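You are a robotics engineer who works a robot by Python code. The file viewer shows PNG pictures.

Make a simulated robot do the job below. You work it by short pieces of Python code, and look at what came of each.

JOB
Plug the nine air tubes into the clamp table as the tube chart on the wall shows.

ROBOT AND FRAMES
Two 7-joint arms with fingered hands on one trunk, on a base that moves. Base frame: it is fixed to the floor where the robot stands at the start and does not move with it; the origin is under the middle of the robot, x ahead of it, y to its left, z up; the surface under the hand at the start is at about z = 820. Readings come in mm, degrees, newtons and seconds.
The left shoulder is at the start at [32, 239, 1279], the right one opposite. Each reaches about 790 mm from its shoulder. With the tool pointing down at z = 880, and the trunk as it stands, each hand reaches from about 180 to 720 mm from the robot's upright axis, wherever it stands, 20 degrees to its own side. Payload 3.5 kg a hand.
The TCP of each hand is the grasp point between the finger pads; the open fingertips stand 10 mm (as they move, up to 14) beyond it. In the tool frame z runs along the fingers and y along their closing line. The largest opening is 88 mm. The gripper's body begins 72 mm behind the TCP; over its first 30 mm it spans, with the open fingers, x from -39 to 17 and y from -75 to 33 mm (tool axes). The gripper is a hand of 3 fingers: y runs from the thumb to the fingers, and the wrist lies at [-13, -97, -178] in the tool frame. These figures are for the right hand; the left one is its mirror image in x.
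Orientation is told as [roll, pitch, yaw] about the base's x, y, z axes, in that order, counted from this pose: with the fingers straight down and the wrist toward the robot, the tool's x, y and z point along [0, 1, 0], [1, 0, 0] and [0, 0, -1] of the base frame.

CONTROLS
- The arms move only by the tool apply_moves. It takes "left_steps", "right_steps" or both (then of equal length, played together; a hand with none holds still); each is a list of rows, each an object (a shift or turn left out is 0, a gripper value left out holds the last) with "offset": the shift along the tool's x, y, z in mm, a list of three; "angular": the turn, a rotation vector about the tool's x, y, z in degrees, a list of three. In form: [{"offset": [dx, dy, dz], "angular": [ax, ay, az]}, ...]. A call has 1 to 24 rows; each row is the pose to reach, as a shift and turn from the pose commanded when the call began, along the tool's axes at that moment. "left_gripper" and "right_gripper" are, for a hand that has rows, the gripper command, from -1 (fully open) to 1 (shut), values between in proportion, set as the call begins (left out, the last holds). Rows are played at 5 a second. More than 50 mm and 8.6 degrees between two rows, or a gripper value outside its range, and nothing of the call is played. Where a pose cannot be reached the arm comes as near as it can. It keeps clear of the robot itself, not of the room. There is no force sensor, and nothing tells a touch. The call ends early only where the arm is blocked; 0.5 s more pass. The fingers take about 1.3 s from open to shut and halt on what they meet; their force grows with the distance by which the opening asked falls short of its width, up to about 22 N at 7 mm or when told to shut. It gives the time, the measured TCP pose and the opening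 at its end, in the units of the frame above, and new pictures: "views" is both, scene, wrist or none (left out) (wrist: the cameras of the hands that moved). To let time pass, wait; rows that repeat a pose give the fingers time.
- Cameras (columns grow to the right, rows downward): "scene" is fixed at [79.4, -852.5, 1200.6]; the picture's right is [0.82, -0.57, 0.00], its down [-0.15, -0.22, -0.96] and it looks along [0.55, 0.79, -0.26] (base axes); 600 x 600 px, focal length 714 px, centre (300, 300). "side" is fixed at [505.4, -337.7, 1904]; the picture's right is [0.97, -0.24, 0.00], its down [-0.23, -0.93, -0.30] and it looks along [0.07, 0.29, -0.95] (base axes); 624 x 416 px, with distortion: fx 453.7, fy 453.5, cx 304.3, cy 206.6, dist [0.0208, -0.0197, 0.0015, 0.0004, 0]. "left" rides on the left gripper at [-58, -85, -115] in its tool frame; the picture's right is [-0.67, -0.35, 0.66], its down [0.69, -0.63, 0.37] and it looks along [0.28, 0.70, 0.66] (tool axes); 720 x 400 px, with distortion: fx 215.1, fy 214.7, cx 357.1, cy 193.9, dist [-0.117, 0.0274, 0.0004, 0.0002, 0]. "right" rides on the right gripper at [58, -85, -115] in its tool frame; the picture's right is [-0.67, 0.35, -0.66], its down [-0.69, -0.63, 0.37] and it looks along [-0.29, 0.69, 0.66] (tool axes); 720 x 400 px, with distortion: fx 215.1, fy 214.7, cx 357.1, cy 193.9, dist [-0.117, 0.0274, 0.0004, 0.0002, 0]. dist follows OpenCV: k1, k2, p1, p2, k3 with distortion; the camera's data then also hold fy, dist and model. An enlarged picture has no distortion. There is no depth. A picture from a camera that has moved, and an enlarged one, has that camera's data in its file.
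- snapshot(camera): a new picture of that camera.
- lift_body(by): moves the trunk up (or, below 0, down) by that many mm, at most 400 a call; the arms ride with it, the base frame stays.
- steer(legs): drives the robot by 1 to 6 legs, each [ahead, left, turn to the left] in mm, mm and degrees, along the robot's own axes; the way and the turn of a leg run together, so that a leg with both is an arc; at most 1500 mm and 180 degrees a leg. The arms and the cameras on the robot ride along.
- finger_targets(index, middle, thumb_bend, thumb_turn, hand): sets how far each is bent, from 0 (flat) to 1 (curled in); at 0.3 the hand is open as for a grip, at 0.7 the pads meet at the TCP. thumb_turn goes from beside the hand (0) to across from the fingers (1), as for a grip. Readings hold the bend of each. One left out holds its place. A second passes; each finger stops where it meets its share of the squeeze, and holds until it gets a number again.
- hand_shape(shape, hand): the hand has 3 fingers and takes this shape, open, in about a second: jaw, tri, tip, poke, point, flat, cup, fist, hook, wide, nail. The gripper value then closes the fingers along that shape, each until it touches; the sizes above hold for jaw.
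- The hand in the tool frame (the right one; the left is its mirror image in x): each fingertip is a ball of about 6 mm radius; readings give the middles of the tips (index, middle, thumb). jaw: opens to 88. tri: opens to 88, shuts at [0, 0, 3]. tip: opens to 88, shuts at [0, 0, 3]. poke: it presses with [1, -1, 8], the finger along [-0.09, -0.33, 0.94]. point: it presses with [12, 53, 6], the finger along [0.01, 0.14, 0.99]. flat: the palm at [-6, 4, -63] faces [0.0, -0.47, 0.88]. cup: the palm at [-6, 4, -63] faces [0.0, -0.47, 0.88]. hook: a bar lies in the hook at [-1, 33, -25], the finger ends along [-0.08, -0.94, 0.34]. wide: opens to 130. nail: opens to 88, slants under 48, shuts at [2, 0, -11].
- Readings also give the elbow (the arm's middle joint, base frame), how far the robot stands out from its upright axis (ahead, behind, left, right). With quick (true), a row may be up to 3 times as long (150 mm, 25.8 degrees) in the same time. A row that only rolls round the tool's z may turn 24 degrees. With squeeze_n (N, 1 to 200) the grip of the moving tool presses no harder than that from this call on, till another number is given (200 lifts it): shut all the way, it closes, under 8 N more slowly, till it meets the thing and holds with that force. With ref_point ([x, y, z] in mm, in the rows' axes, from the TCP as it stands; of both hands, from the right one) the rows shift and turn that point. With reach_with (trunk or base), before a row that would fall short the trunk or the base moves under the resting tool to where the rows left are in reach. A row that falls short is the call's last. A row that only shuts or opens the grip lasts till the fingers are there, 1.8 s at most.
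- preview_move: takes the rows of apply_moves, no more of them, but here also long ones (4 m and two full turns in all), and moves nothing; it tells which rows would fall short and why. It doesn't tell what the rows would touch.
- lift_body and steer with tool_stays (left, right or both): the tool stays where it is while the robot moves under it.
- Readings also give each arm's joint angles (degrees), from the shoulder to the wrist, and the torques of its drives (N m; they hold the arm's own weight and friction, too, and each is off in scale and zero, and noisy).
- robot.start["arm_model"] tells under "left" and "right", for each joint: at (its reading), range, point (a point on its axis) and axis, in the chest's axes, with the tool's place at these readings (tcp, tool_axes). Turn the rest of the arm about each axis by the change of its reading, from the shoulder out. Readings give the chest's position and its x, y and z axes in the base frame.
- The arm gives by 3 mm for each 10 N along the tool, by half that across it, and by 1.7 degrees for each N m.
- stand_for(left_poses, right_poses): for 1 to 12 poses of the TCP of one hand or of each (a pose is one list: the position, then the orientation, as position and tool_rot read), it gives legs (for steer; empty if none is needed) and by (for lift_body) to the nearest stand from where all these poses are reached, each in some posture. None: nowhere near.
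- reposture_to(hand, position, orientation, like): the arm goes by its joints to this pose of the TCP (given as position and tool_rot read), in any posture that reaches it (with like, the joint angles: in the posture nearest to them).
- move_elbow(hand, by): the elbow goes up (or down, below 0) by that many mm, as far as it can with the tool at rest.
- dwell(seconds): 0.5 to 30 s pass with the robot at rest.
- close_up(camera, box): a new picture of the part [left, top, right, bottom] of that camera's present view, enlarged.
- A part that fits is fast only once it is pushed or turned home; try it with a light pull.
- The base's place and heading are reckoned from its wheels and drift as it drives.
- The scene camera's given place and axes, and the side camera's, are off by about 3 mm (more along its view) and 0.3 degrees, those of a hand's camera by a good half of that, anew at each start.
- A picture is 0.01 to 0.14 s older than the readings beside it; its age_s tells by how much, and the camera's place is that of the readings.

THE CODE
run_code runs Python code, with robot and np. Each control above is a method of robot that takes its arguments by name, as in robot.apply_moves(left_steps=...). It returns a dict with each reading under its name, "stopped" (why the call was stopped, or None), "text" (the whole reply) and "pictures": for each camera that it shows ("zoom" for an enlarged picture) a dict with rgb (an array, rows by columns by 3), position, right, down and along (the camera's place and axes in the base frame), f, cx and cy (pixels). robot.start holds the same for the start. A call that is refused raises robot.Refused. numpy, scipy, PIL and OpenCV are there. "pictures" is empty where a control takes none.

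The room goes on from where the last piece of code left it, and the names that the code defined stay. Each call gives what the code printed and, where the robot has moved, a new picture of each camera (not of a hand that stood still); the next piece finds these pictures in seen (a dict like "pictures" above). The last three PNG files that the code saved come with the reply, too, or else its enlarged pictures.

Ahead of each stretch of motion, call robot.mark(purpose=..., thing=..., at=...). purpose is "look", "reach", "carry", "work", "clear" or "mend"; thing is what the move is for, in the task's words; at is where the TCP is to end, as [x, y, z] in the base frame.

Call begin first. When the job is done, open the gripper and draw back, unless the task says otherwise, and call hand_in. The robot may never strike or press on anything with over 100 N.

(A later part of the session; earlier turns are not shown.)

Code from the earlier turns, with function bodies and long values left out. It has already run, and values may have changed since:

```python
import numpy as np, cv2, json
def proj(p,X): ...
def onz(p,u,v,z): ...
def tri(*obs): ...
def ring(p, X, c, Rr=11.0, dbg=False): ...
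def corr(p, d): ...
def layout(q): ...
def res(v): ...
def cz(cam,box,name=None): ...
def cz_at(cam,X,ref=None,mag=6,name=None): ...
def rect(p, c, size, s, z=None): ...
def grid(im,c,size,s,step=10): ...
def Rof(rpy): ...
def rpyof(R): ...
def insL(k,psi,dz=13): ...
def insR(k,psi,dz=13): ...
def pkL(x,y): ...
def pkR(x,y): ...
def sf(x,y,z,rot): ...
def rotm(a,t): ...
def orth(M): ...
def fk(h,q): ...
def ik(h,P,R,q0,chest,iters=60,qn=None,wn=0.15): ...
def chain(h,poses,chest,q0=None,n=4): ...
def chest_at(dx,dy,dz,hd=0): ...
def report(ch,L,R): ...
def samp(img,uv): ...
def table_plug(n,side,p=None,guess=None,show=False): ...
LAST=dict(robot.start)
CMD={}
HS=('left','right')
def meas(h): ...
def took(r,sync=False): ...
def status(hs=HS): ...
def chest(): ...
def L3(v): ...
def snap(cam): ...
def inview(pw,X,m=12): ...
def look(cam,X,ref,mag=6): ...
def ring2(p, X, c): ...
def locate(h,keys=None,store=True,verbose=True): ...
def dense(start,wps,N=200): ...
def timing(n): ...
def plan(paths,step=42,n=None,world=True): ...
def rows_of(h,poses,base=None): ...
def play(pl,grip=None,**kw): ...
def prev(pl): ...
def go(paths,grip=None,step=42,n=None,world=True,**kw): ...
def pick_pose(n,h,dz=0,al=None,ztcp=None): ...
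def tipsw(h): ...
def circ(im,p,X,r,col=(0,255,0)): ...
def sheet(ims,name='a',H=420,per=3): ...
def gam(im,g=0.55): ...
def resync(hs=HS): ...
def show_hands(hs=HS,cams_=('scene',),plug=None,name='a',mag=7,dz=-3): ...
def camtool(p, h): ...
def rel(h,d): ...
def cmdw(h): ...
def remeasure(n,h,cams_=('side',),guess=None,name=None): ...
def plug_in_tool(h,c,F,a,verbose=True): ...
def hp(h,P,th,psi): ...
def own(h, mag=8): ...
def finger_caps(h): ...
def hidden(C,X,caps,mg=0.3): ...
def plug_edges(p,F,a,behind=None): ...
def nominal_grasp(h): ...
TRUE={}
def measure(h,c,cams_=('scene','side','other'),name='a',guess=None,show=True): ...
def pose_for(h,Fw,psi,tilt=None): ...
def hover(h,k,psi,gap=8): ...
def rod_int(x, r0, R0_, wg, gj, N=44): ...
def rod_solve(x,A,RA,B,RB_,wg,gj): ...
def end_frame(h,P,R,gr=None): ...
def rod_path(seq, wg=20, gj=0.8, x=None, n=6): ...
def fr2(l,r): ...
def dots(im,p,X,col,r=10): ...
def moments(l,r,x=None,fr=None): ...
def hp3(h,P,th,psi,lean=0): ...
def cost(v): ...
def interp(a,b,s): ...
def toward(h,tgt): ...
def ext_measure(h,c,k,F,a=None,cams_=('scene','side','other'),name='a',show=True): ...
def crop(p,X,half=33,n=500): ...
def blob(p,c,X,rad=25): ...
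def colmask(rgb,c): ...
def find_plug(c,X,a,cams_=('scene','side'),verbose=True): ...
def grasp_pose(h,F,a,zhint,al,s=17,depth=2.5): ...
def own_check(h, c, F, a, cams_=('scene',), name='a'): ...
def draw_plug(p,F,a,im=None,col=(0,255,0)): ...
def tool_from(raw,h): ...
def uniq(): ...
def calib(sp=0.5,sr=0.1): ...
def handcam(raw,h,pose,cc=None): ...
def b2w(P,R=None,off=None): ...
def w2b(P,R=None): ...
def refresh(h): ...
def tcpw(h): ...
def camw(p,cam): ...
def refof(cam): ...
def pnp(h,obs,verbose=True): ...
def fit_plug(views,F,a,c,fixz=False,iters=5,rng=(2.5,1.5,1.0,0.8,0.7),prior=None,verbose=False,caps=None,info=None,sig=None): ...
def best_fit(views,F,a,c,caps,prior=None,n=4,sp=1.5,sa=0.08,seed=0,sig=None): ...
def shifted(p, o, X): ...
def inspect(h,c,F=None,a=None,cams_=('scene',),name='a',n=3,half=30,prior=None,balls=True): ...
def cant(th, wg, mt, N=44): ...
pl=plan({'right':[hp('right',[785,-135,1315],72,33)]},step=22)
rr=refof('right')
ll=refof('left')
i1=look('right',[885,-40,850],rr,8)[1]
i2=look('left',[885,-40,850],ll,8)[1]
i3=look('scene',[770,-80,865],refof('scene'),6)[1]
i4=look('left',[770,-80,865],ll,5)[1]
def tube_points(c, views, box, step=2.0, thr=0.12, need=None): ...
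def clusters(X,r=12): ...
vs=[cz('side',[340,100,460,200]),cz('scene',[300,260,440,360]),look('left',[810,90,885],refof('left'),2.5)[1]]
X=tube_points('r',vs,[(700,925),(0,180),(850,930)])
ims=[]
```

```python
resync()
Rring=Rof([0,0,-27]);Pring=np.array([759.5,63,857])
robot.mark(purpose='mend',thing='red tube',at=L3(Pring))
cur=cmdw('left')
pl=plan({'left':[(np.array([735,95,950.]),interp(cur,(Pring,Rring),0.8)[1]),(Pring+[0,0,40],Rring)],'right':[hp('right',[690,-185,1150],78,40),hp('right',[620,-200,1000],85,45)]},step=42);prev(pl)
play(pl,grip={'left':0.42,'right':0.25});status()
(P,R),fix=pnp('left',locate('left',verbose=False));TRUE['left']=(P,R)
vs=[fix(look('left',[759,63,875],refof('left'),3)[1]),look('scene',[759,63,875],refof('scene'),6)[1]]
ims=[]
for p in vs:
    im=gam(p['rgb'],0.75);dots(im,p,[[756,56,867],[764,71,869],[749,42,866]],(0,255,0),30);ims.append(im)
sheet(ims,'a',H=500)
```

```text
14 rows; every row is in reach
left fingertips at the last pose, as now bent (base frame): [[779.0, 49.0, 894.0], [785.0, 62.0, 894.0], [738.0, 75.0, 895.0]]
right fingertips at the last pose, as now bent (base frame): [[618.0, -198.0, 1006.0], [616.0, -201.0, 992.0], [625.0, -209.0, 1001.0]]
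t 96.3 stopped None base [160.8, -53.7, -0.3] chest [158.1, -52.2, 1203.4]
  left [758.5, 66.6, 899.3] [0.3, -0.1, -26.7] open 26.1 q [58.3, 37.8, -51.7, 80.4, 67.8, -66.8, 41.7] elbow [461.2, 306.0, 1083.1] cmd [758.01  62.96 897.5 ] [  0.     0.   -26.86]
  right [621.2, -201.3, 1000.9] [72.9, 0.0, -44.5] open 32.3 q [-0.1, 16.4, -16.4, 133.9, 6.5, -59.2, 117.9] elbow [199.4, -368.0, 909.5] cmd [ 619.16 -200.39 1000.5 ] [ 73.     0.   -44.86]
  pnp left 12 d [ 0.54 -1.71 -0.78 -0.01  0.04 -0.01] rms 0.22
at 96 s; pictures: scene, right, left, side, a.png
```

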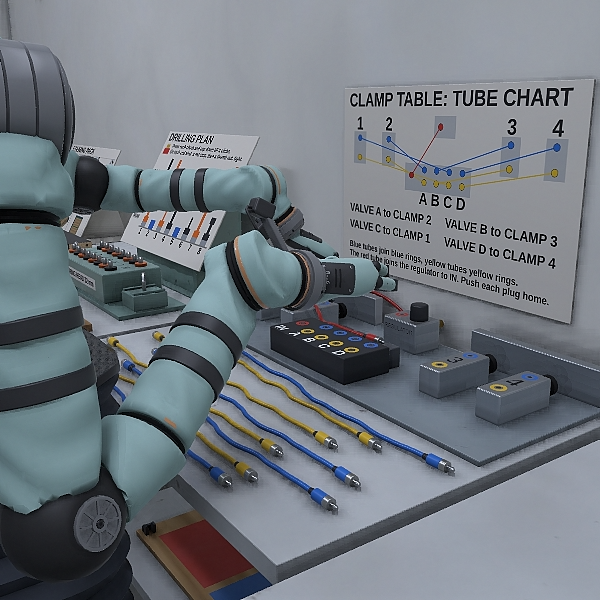

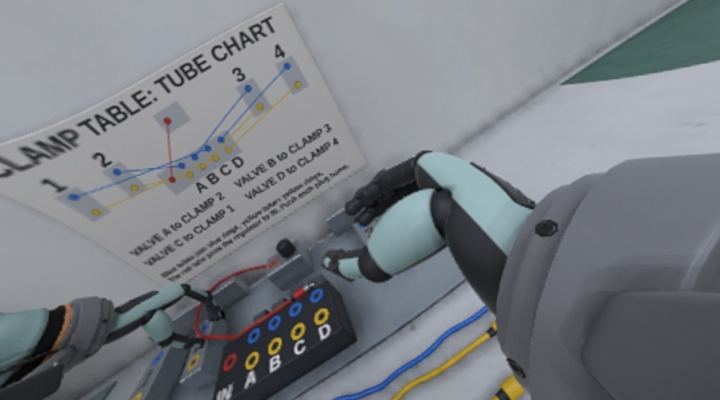

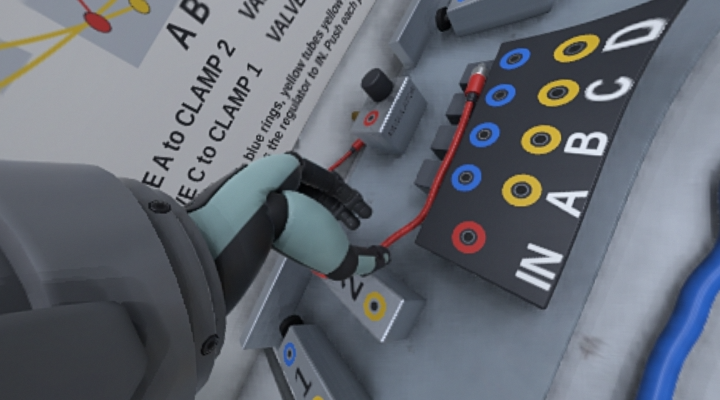

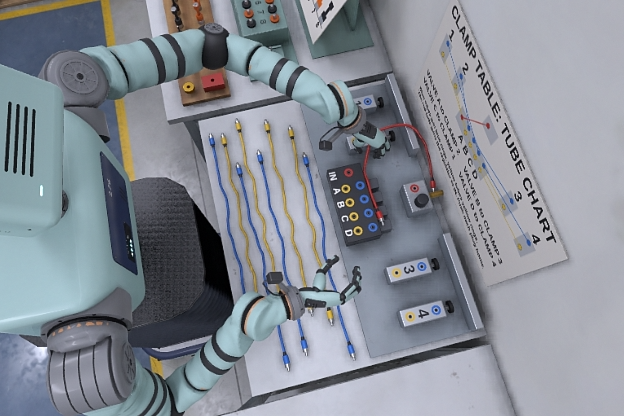

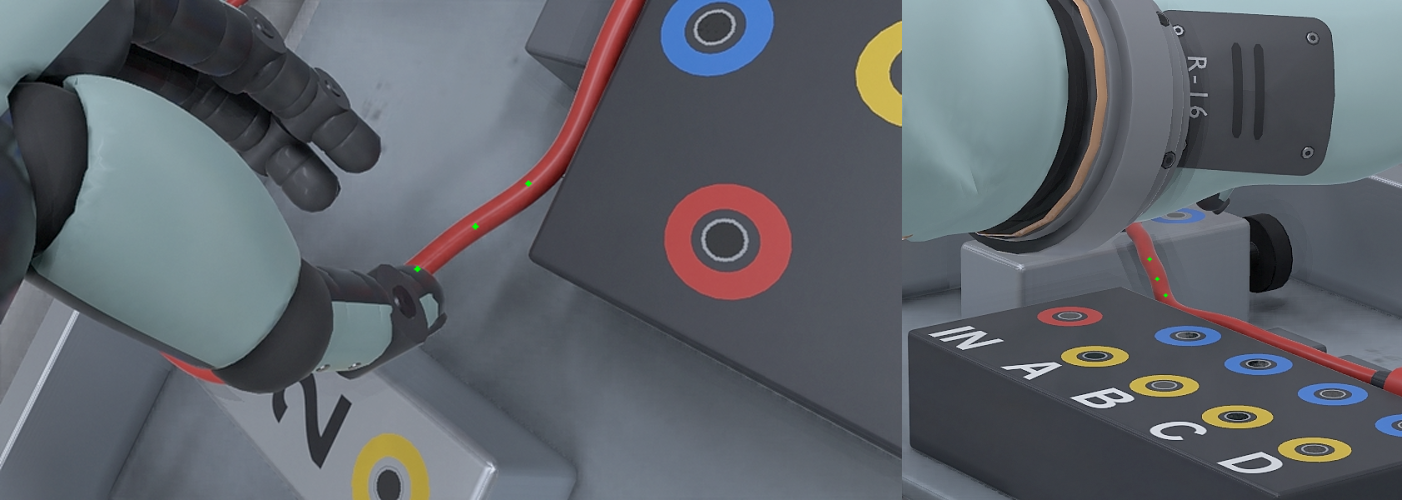

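```python
print('block corner',onz(vs[0],530*400/500,255*400/500,867.5),'clamp corner',onz(vs[0],492*400/500,470*400/500,867.5))
t_=toward('left',(np.array([760,64,857.]),Rring))
go({'left':[t_]},n=4)
play({'left':[CMD['left']]},grip={'left':1},squeeze_n=10);status(('left',));print(LAST['left_fingertips'])
sheet([gam(look('left',[759,63,870],refof('left'),3)[1]['rgb'],0.7),gam(look('right',[759,63,870],refof('right'),5)[1]['rgb'],0.7)],'a',H=450)
```

```text
block corner [740.12  55.95 867.5 ] clamp corner [727.93  97.02 867.5 ]
t 99.3 stopped None base [160.8, -53.7, -0.3] chest [158.1, -52.2, 1203.4]
  left [758.9, 65.8, 855.7] [0.1, 0.0, -26.7] open 0.1 q [55.6, 34.7, -52.8, 75.2, 63.8, -60.9, 38.1] elbow [453.0, 297.2, 1065.1] cmd [757.48  62.02 856.48] [ -0.27   0.06 -27.01]
[[-5.4, 2.7, 3.4], [8.7, 2.0, 2.8], [0.2, -5.3, 3.0]]
at 99 s; pictures: scene, left, side, a.png
```

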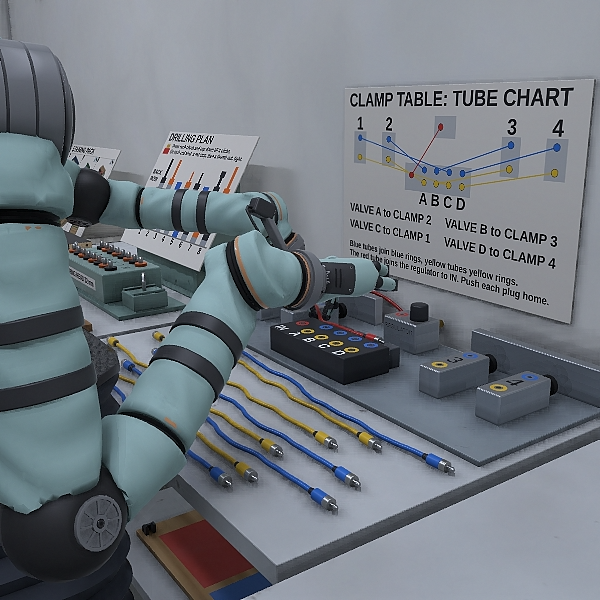

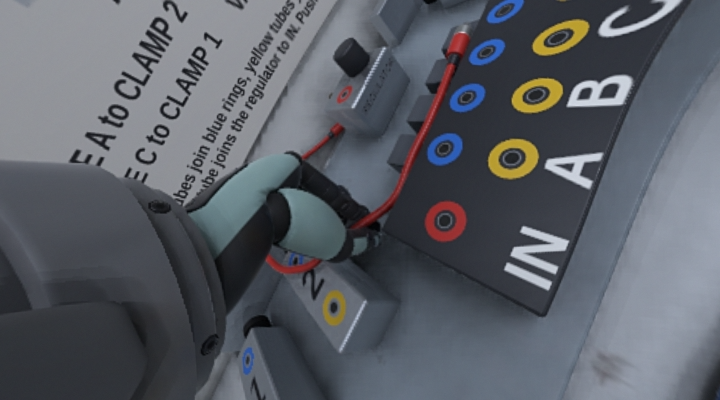

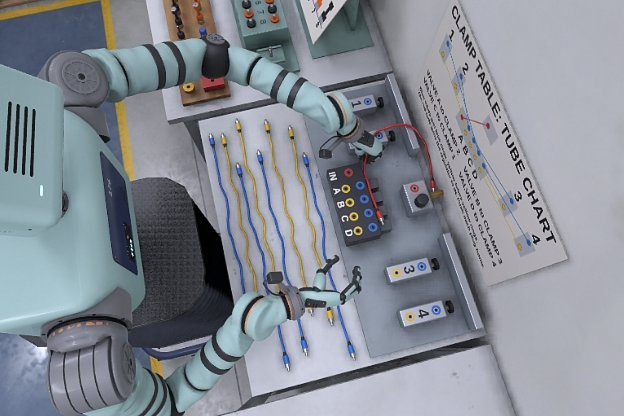

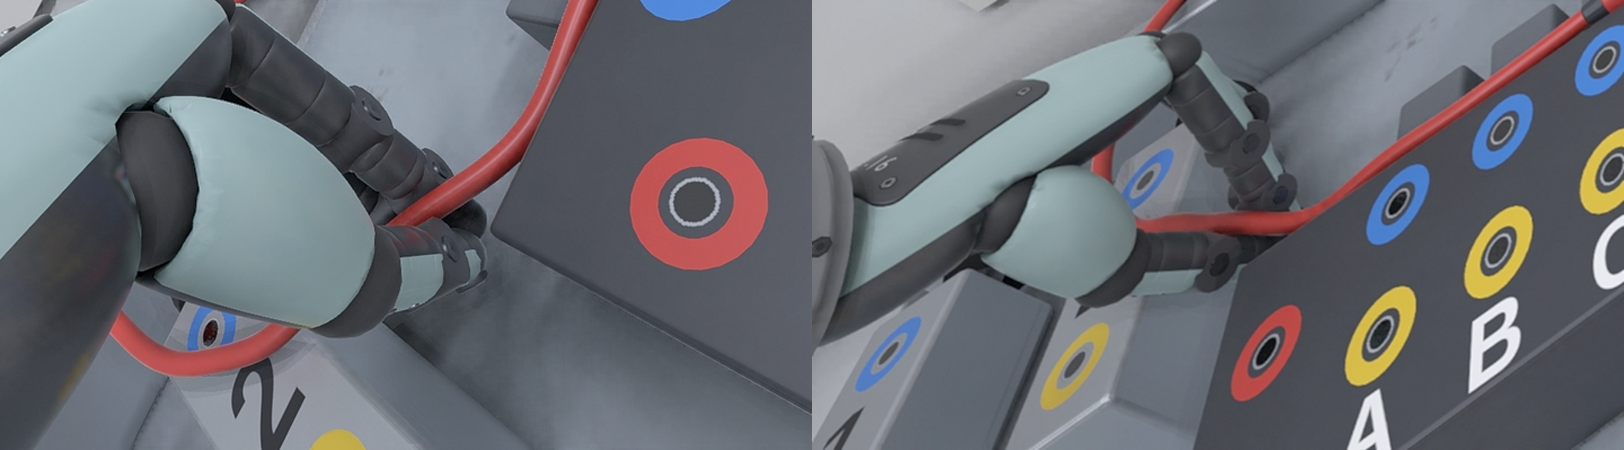

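```python
resync(('left',))
pl=plan({'left':[(np.array([764,71,884.]),Rof([0,-5,-30])),(np.array([784,104,889.]),Rof([0,-15,-42])),(np.array([815,122,899.]),Rof([0,-25,-58])),(np.array([824,112,945.]),Rof([0,-25,-60]))]},step=24);prev(pl);play(pl);status(('left',))
sheet([gam(cz('side',[315,80,475,250])['rgb'],0.8),gam(look('right',[810,40,900],refof('right'),2.5)[1]['rgb'],0.8)],'a',H=520)
```

```text
13 rows; every row is in reach
left fingertips at the last pose, as now bent (base frame): [[820.0, 105.0, 944.0], [831.0, 113.0, 943.0], [821.0, 112.0, 942.0]]
t 102.7 stopped None base [160.8, -53.7, -0.3] chest [158.4, -51.9, 1203.4]
  left [823.3, 111.3, 944.4] [-0.2, -25.0, -59.7] open 0.1 q [58.7, 33.8, -31.0, 47.2, 122.7, -63.6, -49.7] elbow [464.6, 293.6, 1083.5] cmd [822.39 112.11 945.5 ] [  0.   -25.   -59.86]
at 103 s; pictures: scene, left, side, a.png
```

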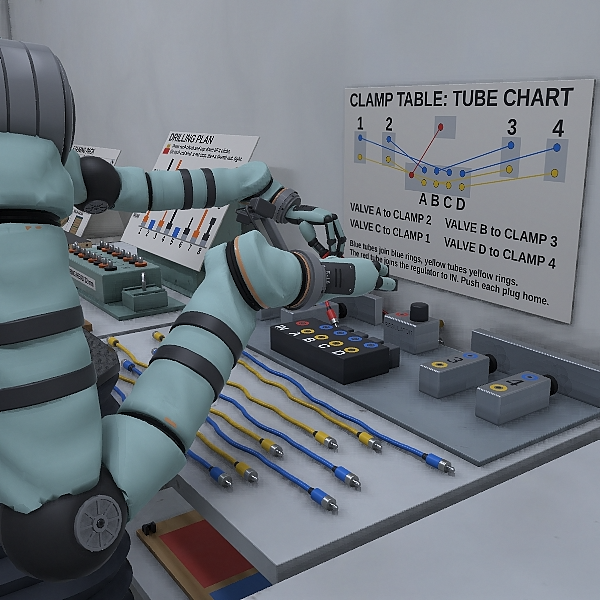

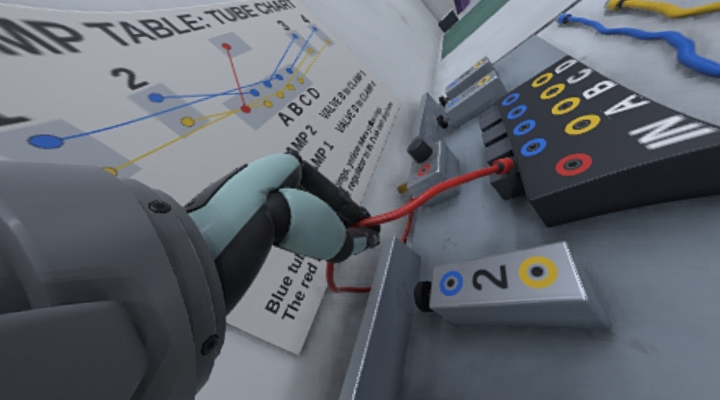

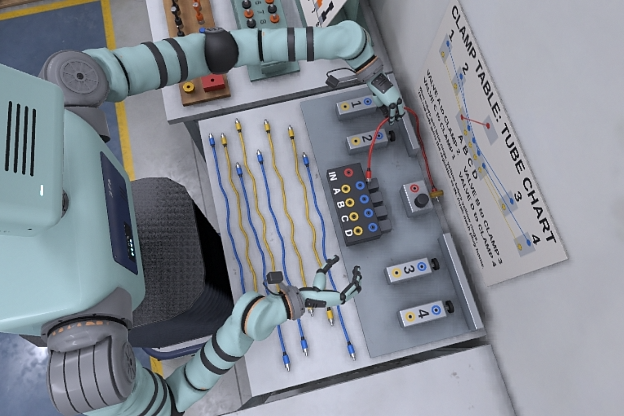

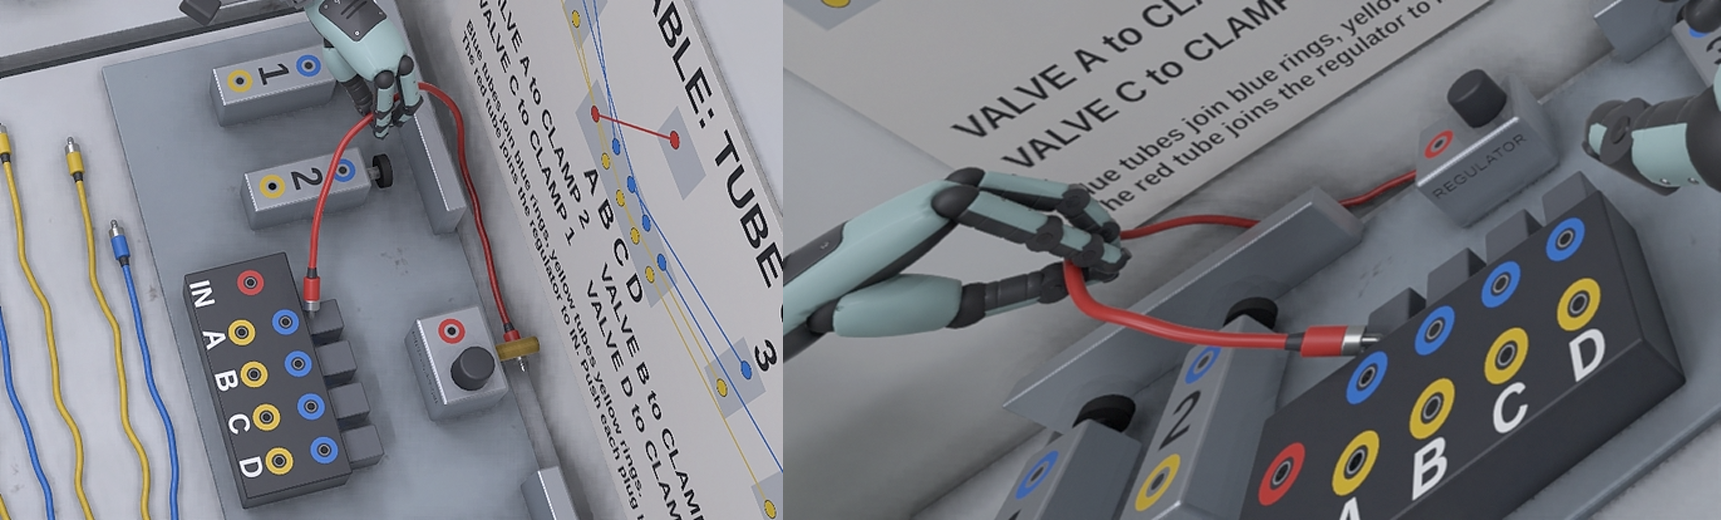

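```python
pl=plan({'left':[(np.array([838,118,1040.]),Rof([0,-35,-50])),(np.array([845,105,1135.]),Rof([0,-42,-42]))]},step=28);prev(pl);play(pl);status(('left',))
sheet([gam(cz('side',[315,60,495,250])['rgb'],0.8),gam(look('right',[830,30,950],refof('right'),2)[1]['rgb'],0.8)],'a',H=520)
```

```text
9 rows; every row is in reach
left fingertips at the last pose, as now bent (base frame): [[844.0, 98.0, 1135.0], [852.0, 110.0, 1133.0], [843.0, 104.0, 1132.0]]
t 105.5 stopped None base [160.8, -53.7, -0.3] chest [158.3, -51.7, 1203.1]
  left [844.5, 104.0, 1137.2] [-0.1, -41.9, -42.0] open 0.1 q [63.0, 49.3, -36.2, 75.8, 103.3, -34.1, -16.5] elbow [452.2, 354.8, 1139.3] cmd [ 843.41  105.17 1135.5 ] [  0.   -42.   -41.86]
at 107 s; pictures: scene, left, side, a.png
```

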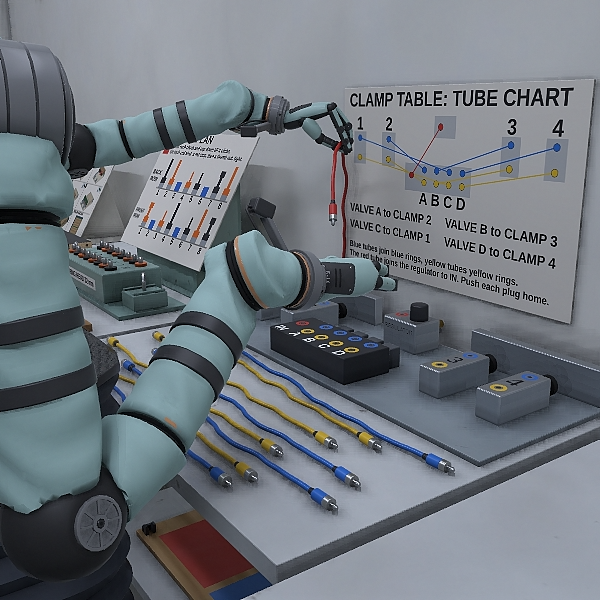

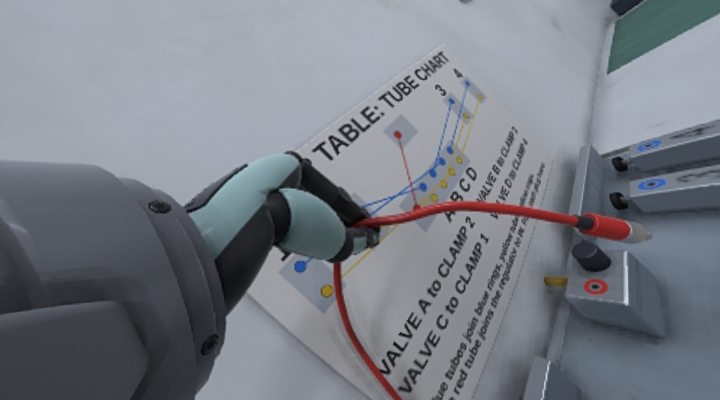

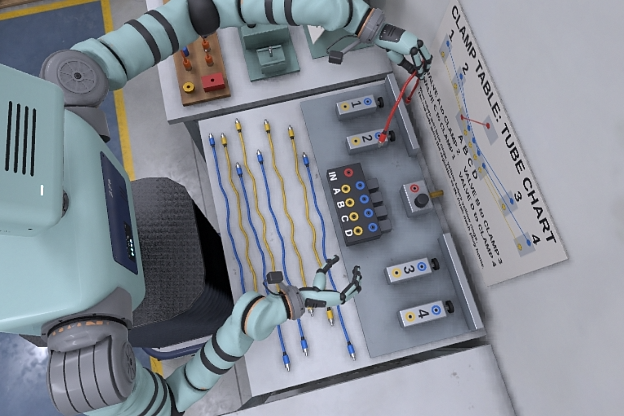

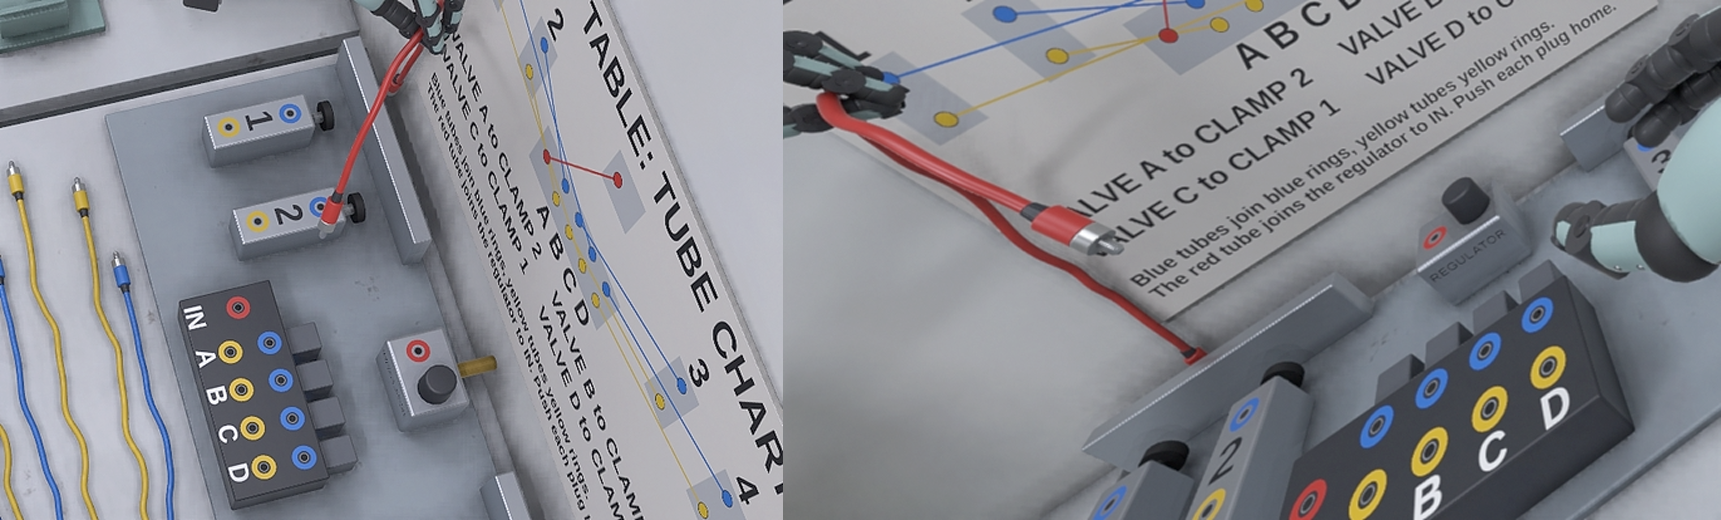

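```python
pl=plan({'left':[(np.array([843,104,1215.]),Rof([0,-45,-40])),(np.array([800,70,1228.]),Rof([0,-47,-37])),(np.array([765,40,1228.]),Rof([0,-48,-35]))],'right':[hp('right',[620,-130,1095],68,42)]},step=18);prev(pl);play(pl);status()
```

```text
12 rows; every row is in reach
left fingertips at the last pose, as now bent (base frame): [[765.0, 33.0, 1228.0], [771.0, 46.0, 1226.0], [764.0, 40.0, 1225.0]]
right fingertips at the last pose, as now bent (base frame): [[640.0, -141.0, 1098.0], [635.0, -149.0, 1087.0], [603.0, -115.0, 1095.0]]
t 115.0 stopped None base [160.8, -53.7, -0.3] chest [158.2, -51.1, 1203.5]
  left [763.8, 39.9, 1228.9] [-0.3, -47.8, -35.1] open 0.1 q [64.5, 53.2, -33.6, 105.8, 55.9, -44.7, 46.4] elbow [450.1, 366.3, 1158.1] cmd [ 763.57   39.97 1228.5 ] [  0.   -48.   -34.86]
  right [620.9, -130.6, 1095.7] [55.8, 0.0, -41.7] open 32.3 q [30.0, 7.0, -20.9, 138.8, 33.7, -124.4, 132.7] elbow [351.8, -302.2, 942.6] cmd [ 618.99 -130.39 1095.5 ] [ 56.     0.   -41.86]
at 115 s; pictures: scene, right, left, side
```

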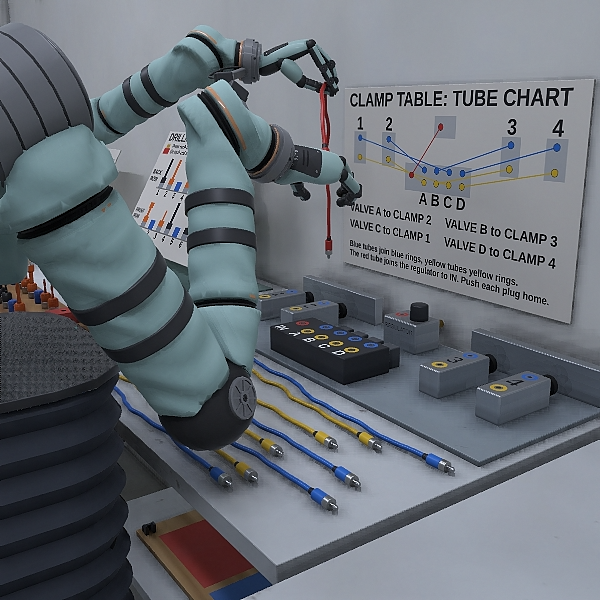

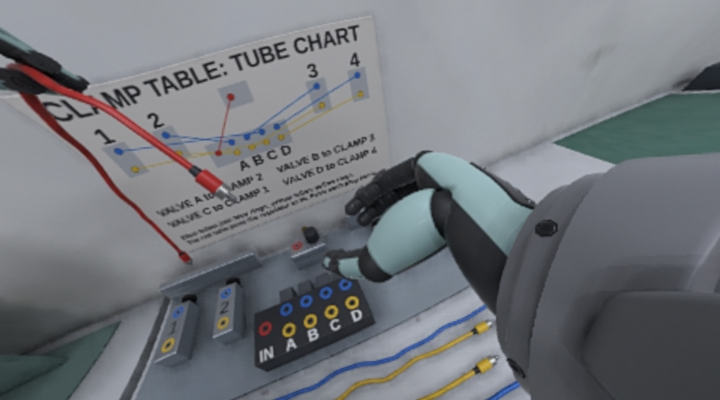

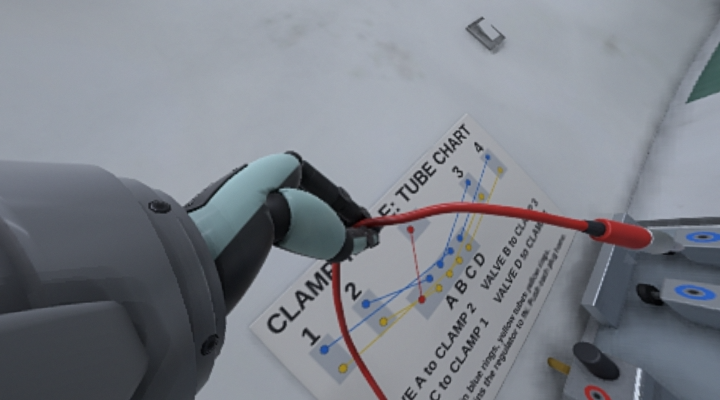

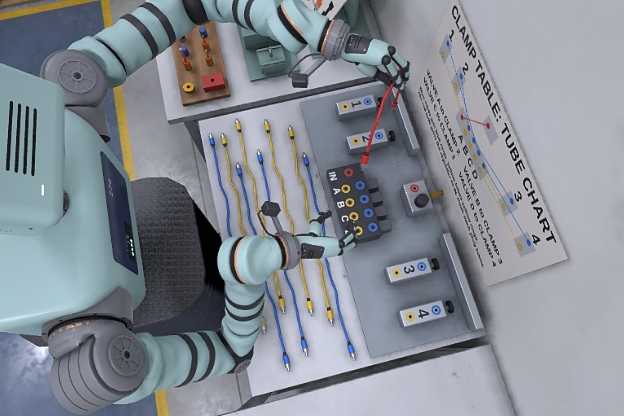

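```python
def located(h):
    ob=locate(h,verbose=False);T,fix=pnp(h,ob,verbose=False);TRUE[h]=T;return fix,len(ob)
FX={h:located(h) for h in HS}
def views_at(X,cams_,mag=6):
    V=[]
    for cam in cams_:
        p=look(cam,X,refof(cam),mag)[1]
        V.append(FX[cam][0](p) if cam in HS else p)
    return V
X,e=tri((refof('right'),207,180),(refof('left'),622,233),(refof('side'),364,160));print(X,e,[FX[h][1] for h in HS])
a=np.array([0.3,0.35,0.88]);a/=np.linalg.norm(a)
for i in range(2):
    V=views_at(X,('right','left','side'),5);M,e=tri(*[(p,*blob(p,'r',X)) for p in V])
    sc_,F,a,nn,inf=best_fit(V,M-17*a,a,'r',None,n=3,sig=[0.3,0.6,0.6]);print(M,e,sc_,nn,F,a,inf['off'].ravel());X=F+17*a
sheet([draw_plug(crop(shifted(p,o,X),X,35),F,a) for p,o in zip(V,inf['off'])],'a',H=500)
```

```text
[ 689.02  -42.32 1138.62] [1.79, 1.44, 1.67] [2, 14]
[ 689.76  -42.88 1136.86] [2.04, 1.99, 1.32] 88.07770113725678 135 [ 687.78  -50.37 1122.74] [0.25 0.48 0.84] [-0.24 -0.18  0.61  0.   -0.65 -0.07]
[ 689.73  -42.9  1136.86] [2.04, 1.97, 1.37] 92.55149649313924 135 [ 687.7   -50.35 1122.78] [0.26 0.48 0.84] [-0.22 -0.12  0.61 -0.06 -0.62 -0.11]
at 117 s; pictures: a.png
```

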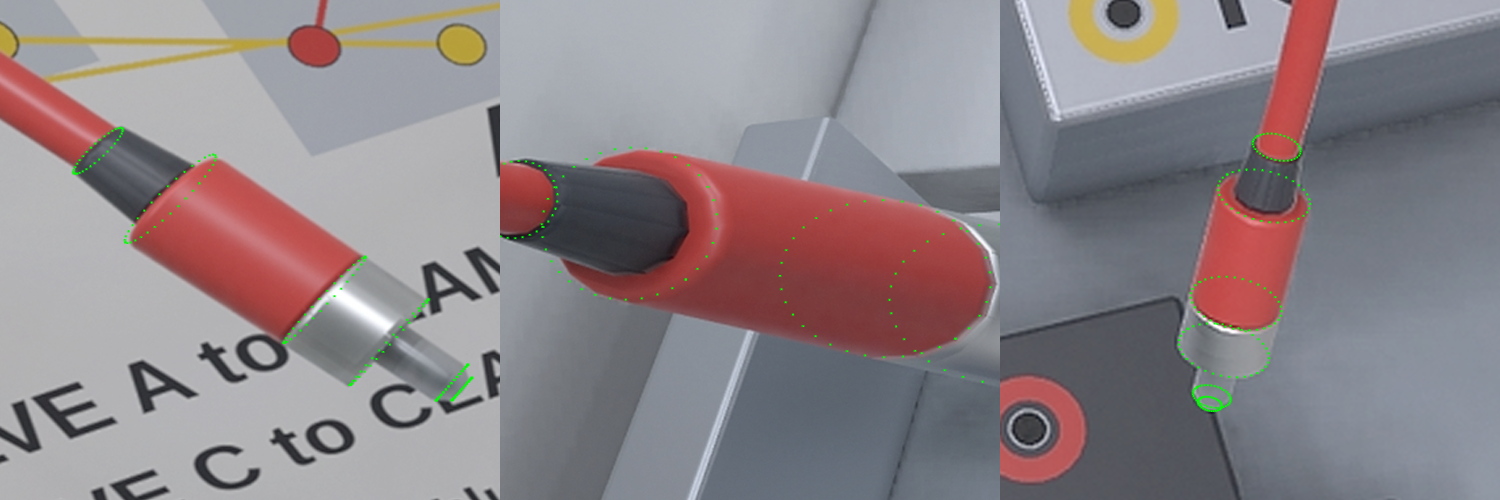

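```python
FA=(F,a);Pg,Rg=grasp_pose('right',F,a,[0.55,0.75,-0.5],12,s=16.5,depth=2.0);print(Pg,rpyof(Rg))
t_=toward('right',(Pg-Rg[:,2]*20,Rg));pl=plan({'right':[t_]},step=36);prev(pl);play(pl,grip={'right':0.42});status(('right',))
FX={h:located(h) for h in HS}
F,a=inspect('right','r',*FA,cams_=('left','side'),n=2,half=36)
```

```text
[ 691.31  -43.67 1138.02] [ 45.05  -3.96 -34.12]
5 rows; every row is in reach
right fingertips at the last pose, as now bent (base frame): [[703.0, -62.0, 1155.0], [698.0, -71.0, 1146.0], [663.0, -41.0, 1149.0]]
t 118.1 stopped None base [160.8, -53.7, -0.3] chest [158.4, -51.1, 1203.9]
  right [681.7, -54.3, 1151.6] [45.2, -4.0, -34.1] open 24.9 q [57.7, 10.9, -25.5, 116.9, 53.8, -135.1, 143.6] elbow [464.8, -282.8, 1043.3] cmd [ 681.03  -53.94 1152.14] [ 45.26  -4.01 -34.16]
  pnp right 14 d [-0.54  0.13  0.24  0.03  0.02  0.04] rms 0.33
  right score 86/125 {'right': 35, 'left': 45, 'side': 45} off [-0.11 -0.15  0.05  0.47 -0.35  0.15] sd [0.18 0.14 0.29 0.07 0.06]
    F [ 687.75  -50.13 1122.91] a [0.25 0.48 0.84] | s at TCP 16.1 yz [ 0.24 21.08] alpha 12.3 side -0.6
at 118 s; pictures: scene, right, side, a.png
```

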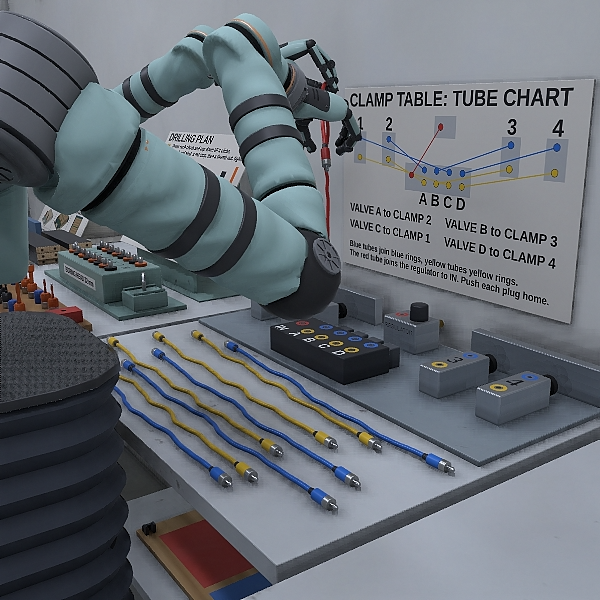

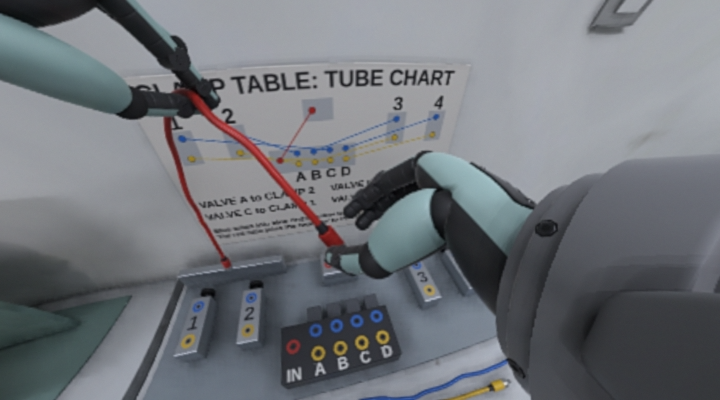

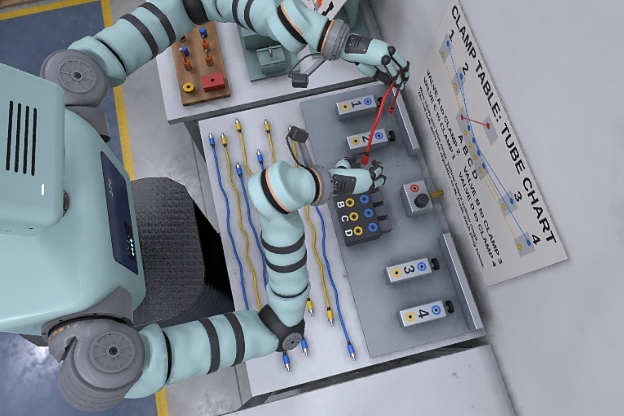

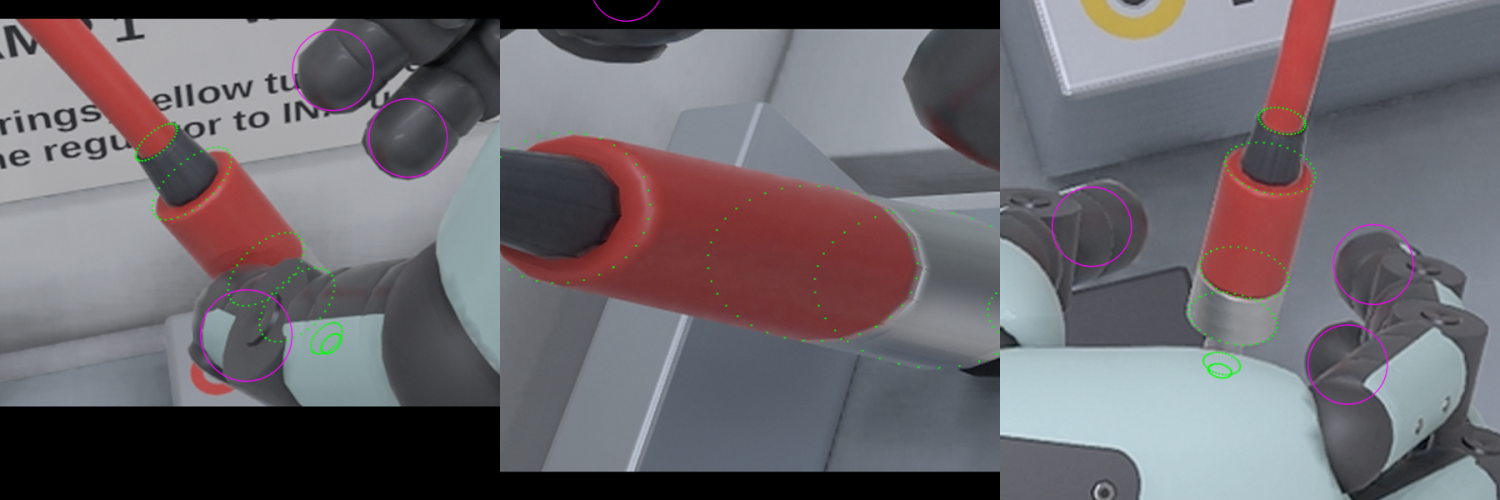

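```python
FA=(F,a);Pg,Rg=grasp_pose('right',F,a,Rg[:,2],12,s=17,depth=2.2);Pg=Pg-Rg[:,1]*0.5
go({'right':[toward('right',(Pg,Rg))]},n=3,grip={'right':0.55})
play({'right':[CMD['right']]},grip={'right':1},squeeze_n=6)
play({'right':[CMD['right']]},grip={'right':1},squeeze_n=20);status(('right',));print(LAST['right_fingertips'])
F,a=inspect('right','r',*FA,cams_=('left','side'),n=2,half=36)
```

```text
t 120.9 stopped None base [160.8, -53.7, -0.3] chest [158.7, -50.8, 1203.9]
  right [690.1, -44.1, 1139.8] [45.5, -4.3, -33.6] open 7.3 q [57.6, 12.3, -28.6, 114.5, 49.8, -128.2, 142.0] elbow [466.0, -294.0, 1042.1] cmd [ 689.55  -42.95 1139.64] [ 45.53  -4.38 -33.7 ]
[[9.4, 7.6, 3.5], [-7.5, 11.0, 2.7], [-0.6, -10.1, 1.4]]
  pnp right 16 d [-0.16  0.19 -0.96 -0.04  0.03  0.02] rms 0.37
  right score 22/28 {'right': 0, 'left': 0, 'side': 28} off [ 0.  0. -0. -0. -0.  0.] sd [1.81 2.79 7.5  0.14 1.67]
    F [ 683.6   -62.44 1137.91] a [0.44 0.83 0.35] | s at TCP 15.9 yz [ 2.92 -6.95] alpha -24.7 side -4.1
at 123 s; pictures: scene, right, side, a.png
```

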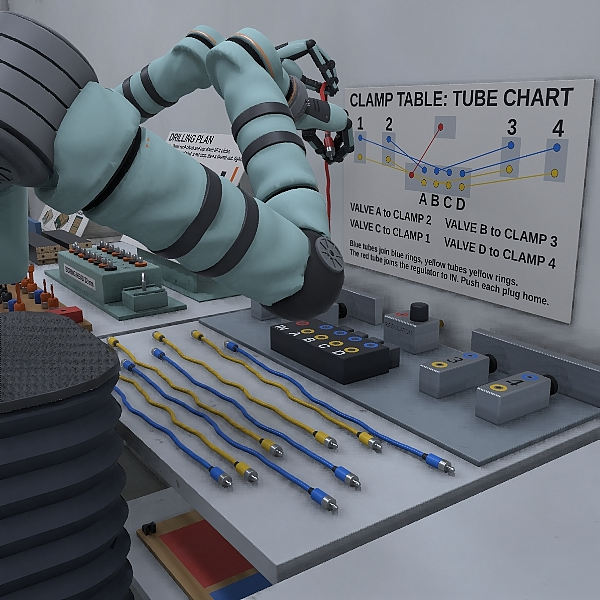

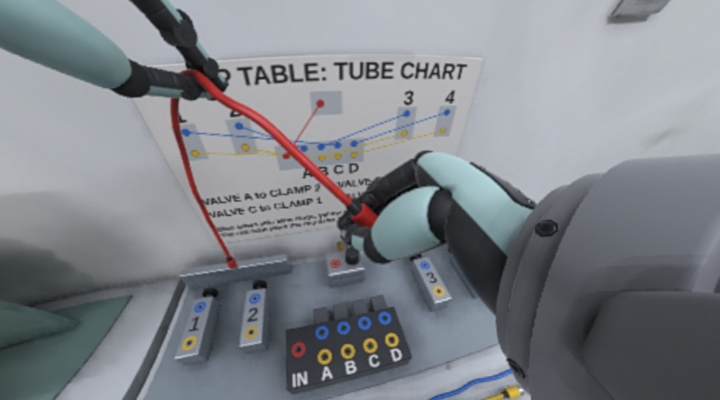

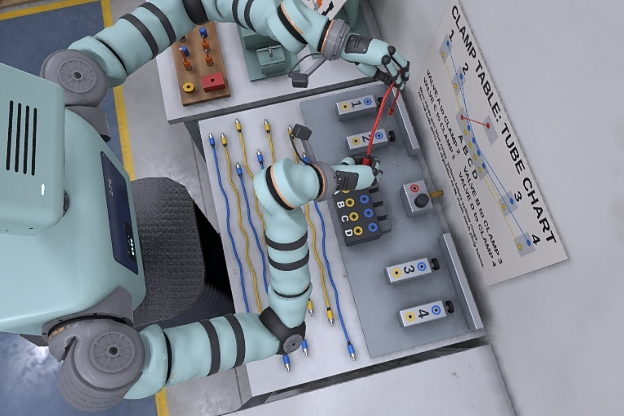

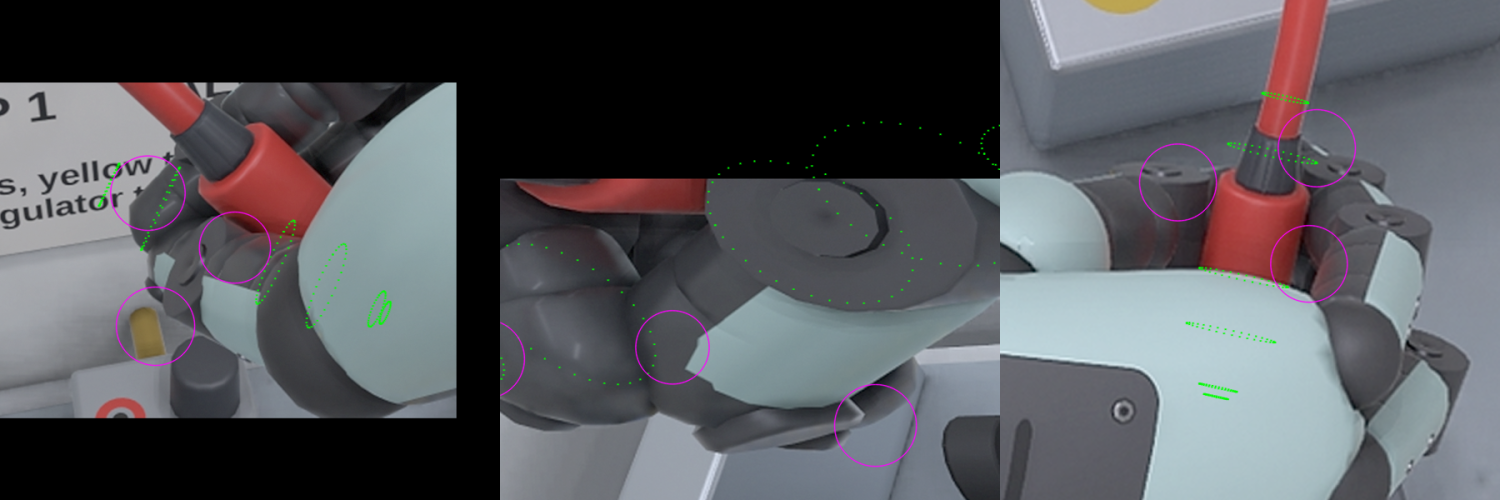

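```python
took(robot.dwell(seconds=0.5));status(('right',));print(LAST['right_fingertips'],LAST['right_bend'])
FX={h:located(h) for h in HS};P,R=TRUE['right'];X=P+R@[3,0,-15]
V=views_at(X,('right','left','side','scene'),5)
sheet([crop(p,X,45 if i!=1 else 30,600)['rgb'] for i,p in enumerate(V)],'a',H=600,per=2)
```

```text
t 123.4 stopped None base [160.8, -53.7, -0.3] chest [158.6, -50.8, 1203.9]
  right [690.1, -44.2, 1139.8] [45.5, -4.3, -33.6] open 0.0 q [57.6, 12.3, -28.6, 114.5, 49.8, -128.2, 142.0] elbow [466.0, -294.0, 1042.1] cmd [ 689.55  -42.95 1139.64] [ 45.53  -4.38 -33.7 ]
[[4.8, 3.7, 2.2], [-9.9, 2.9, 3.6], [0.3, -3.4, 1.5]] [0.7, 0.71, 0.7, 1.0]
at 123 s; pictures: scene, right, side, a.png
```

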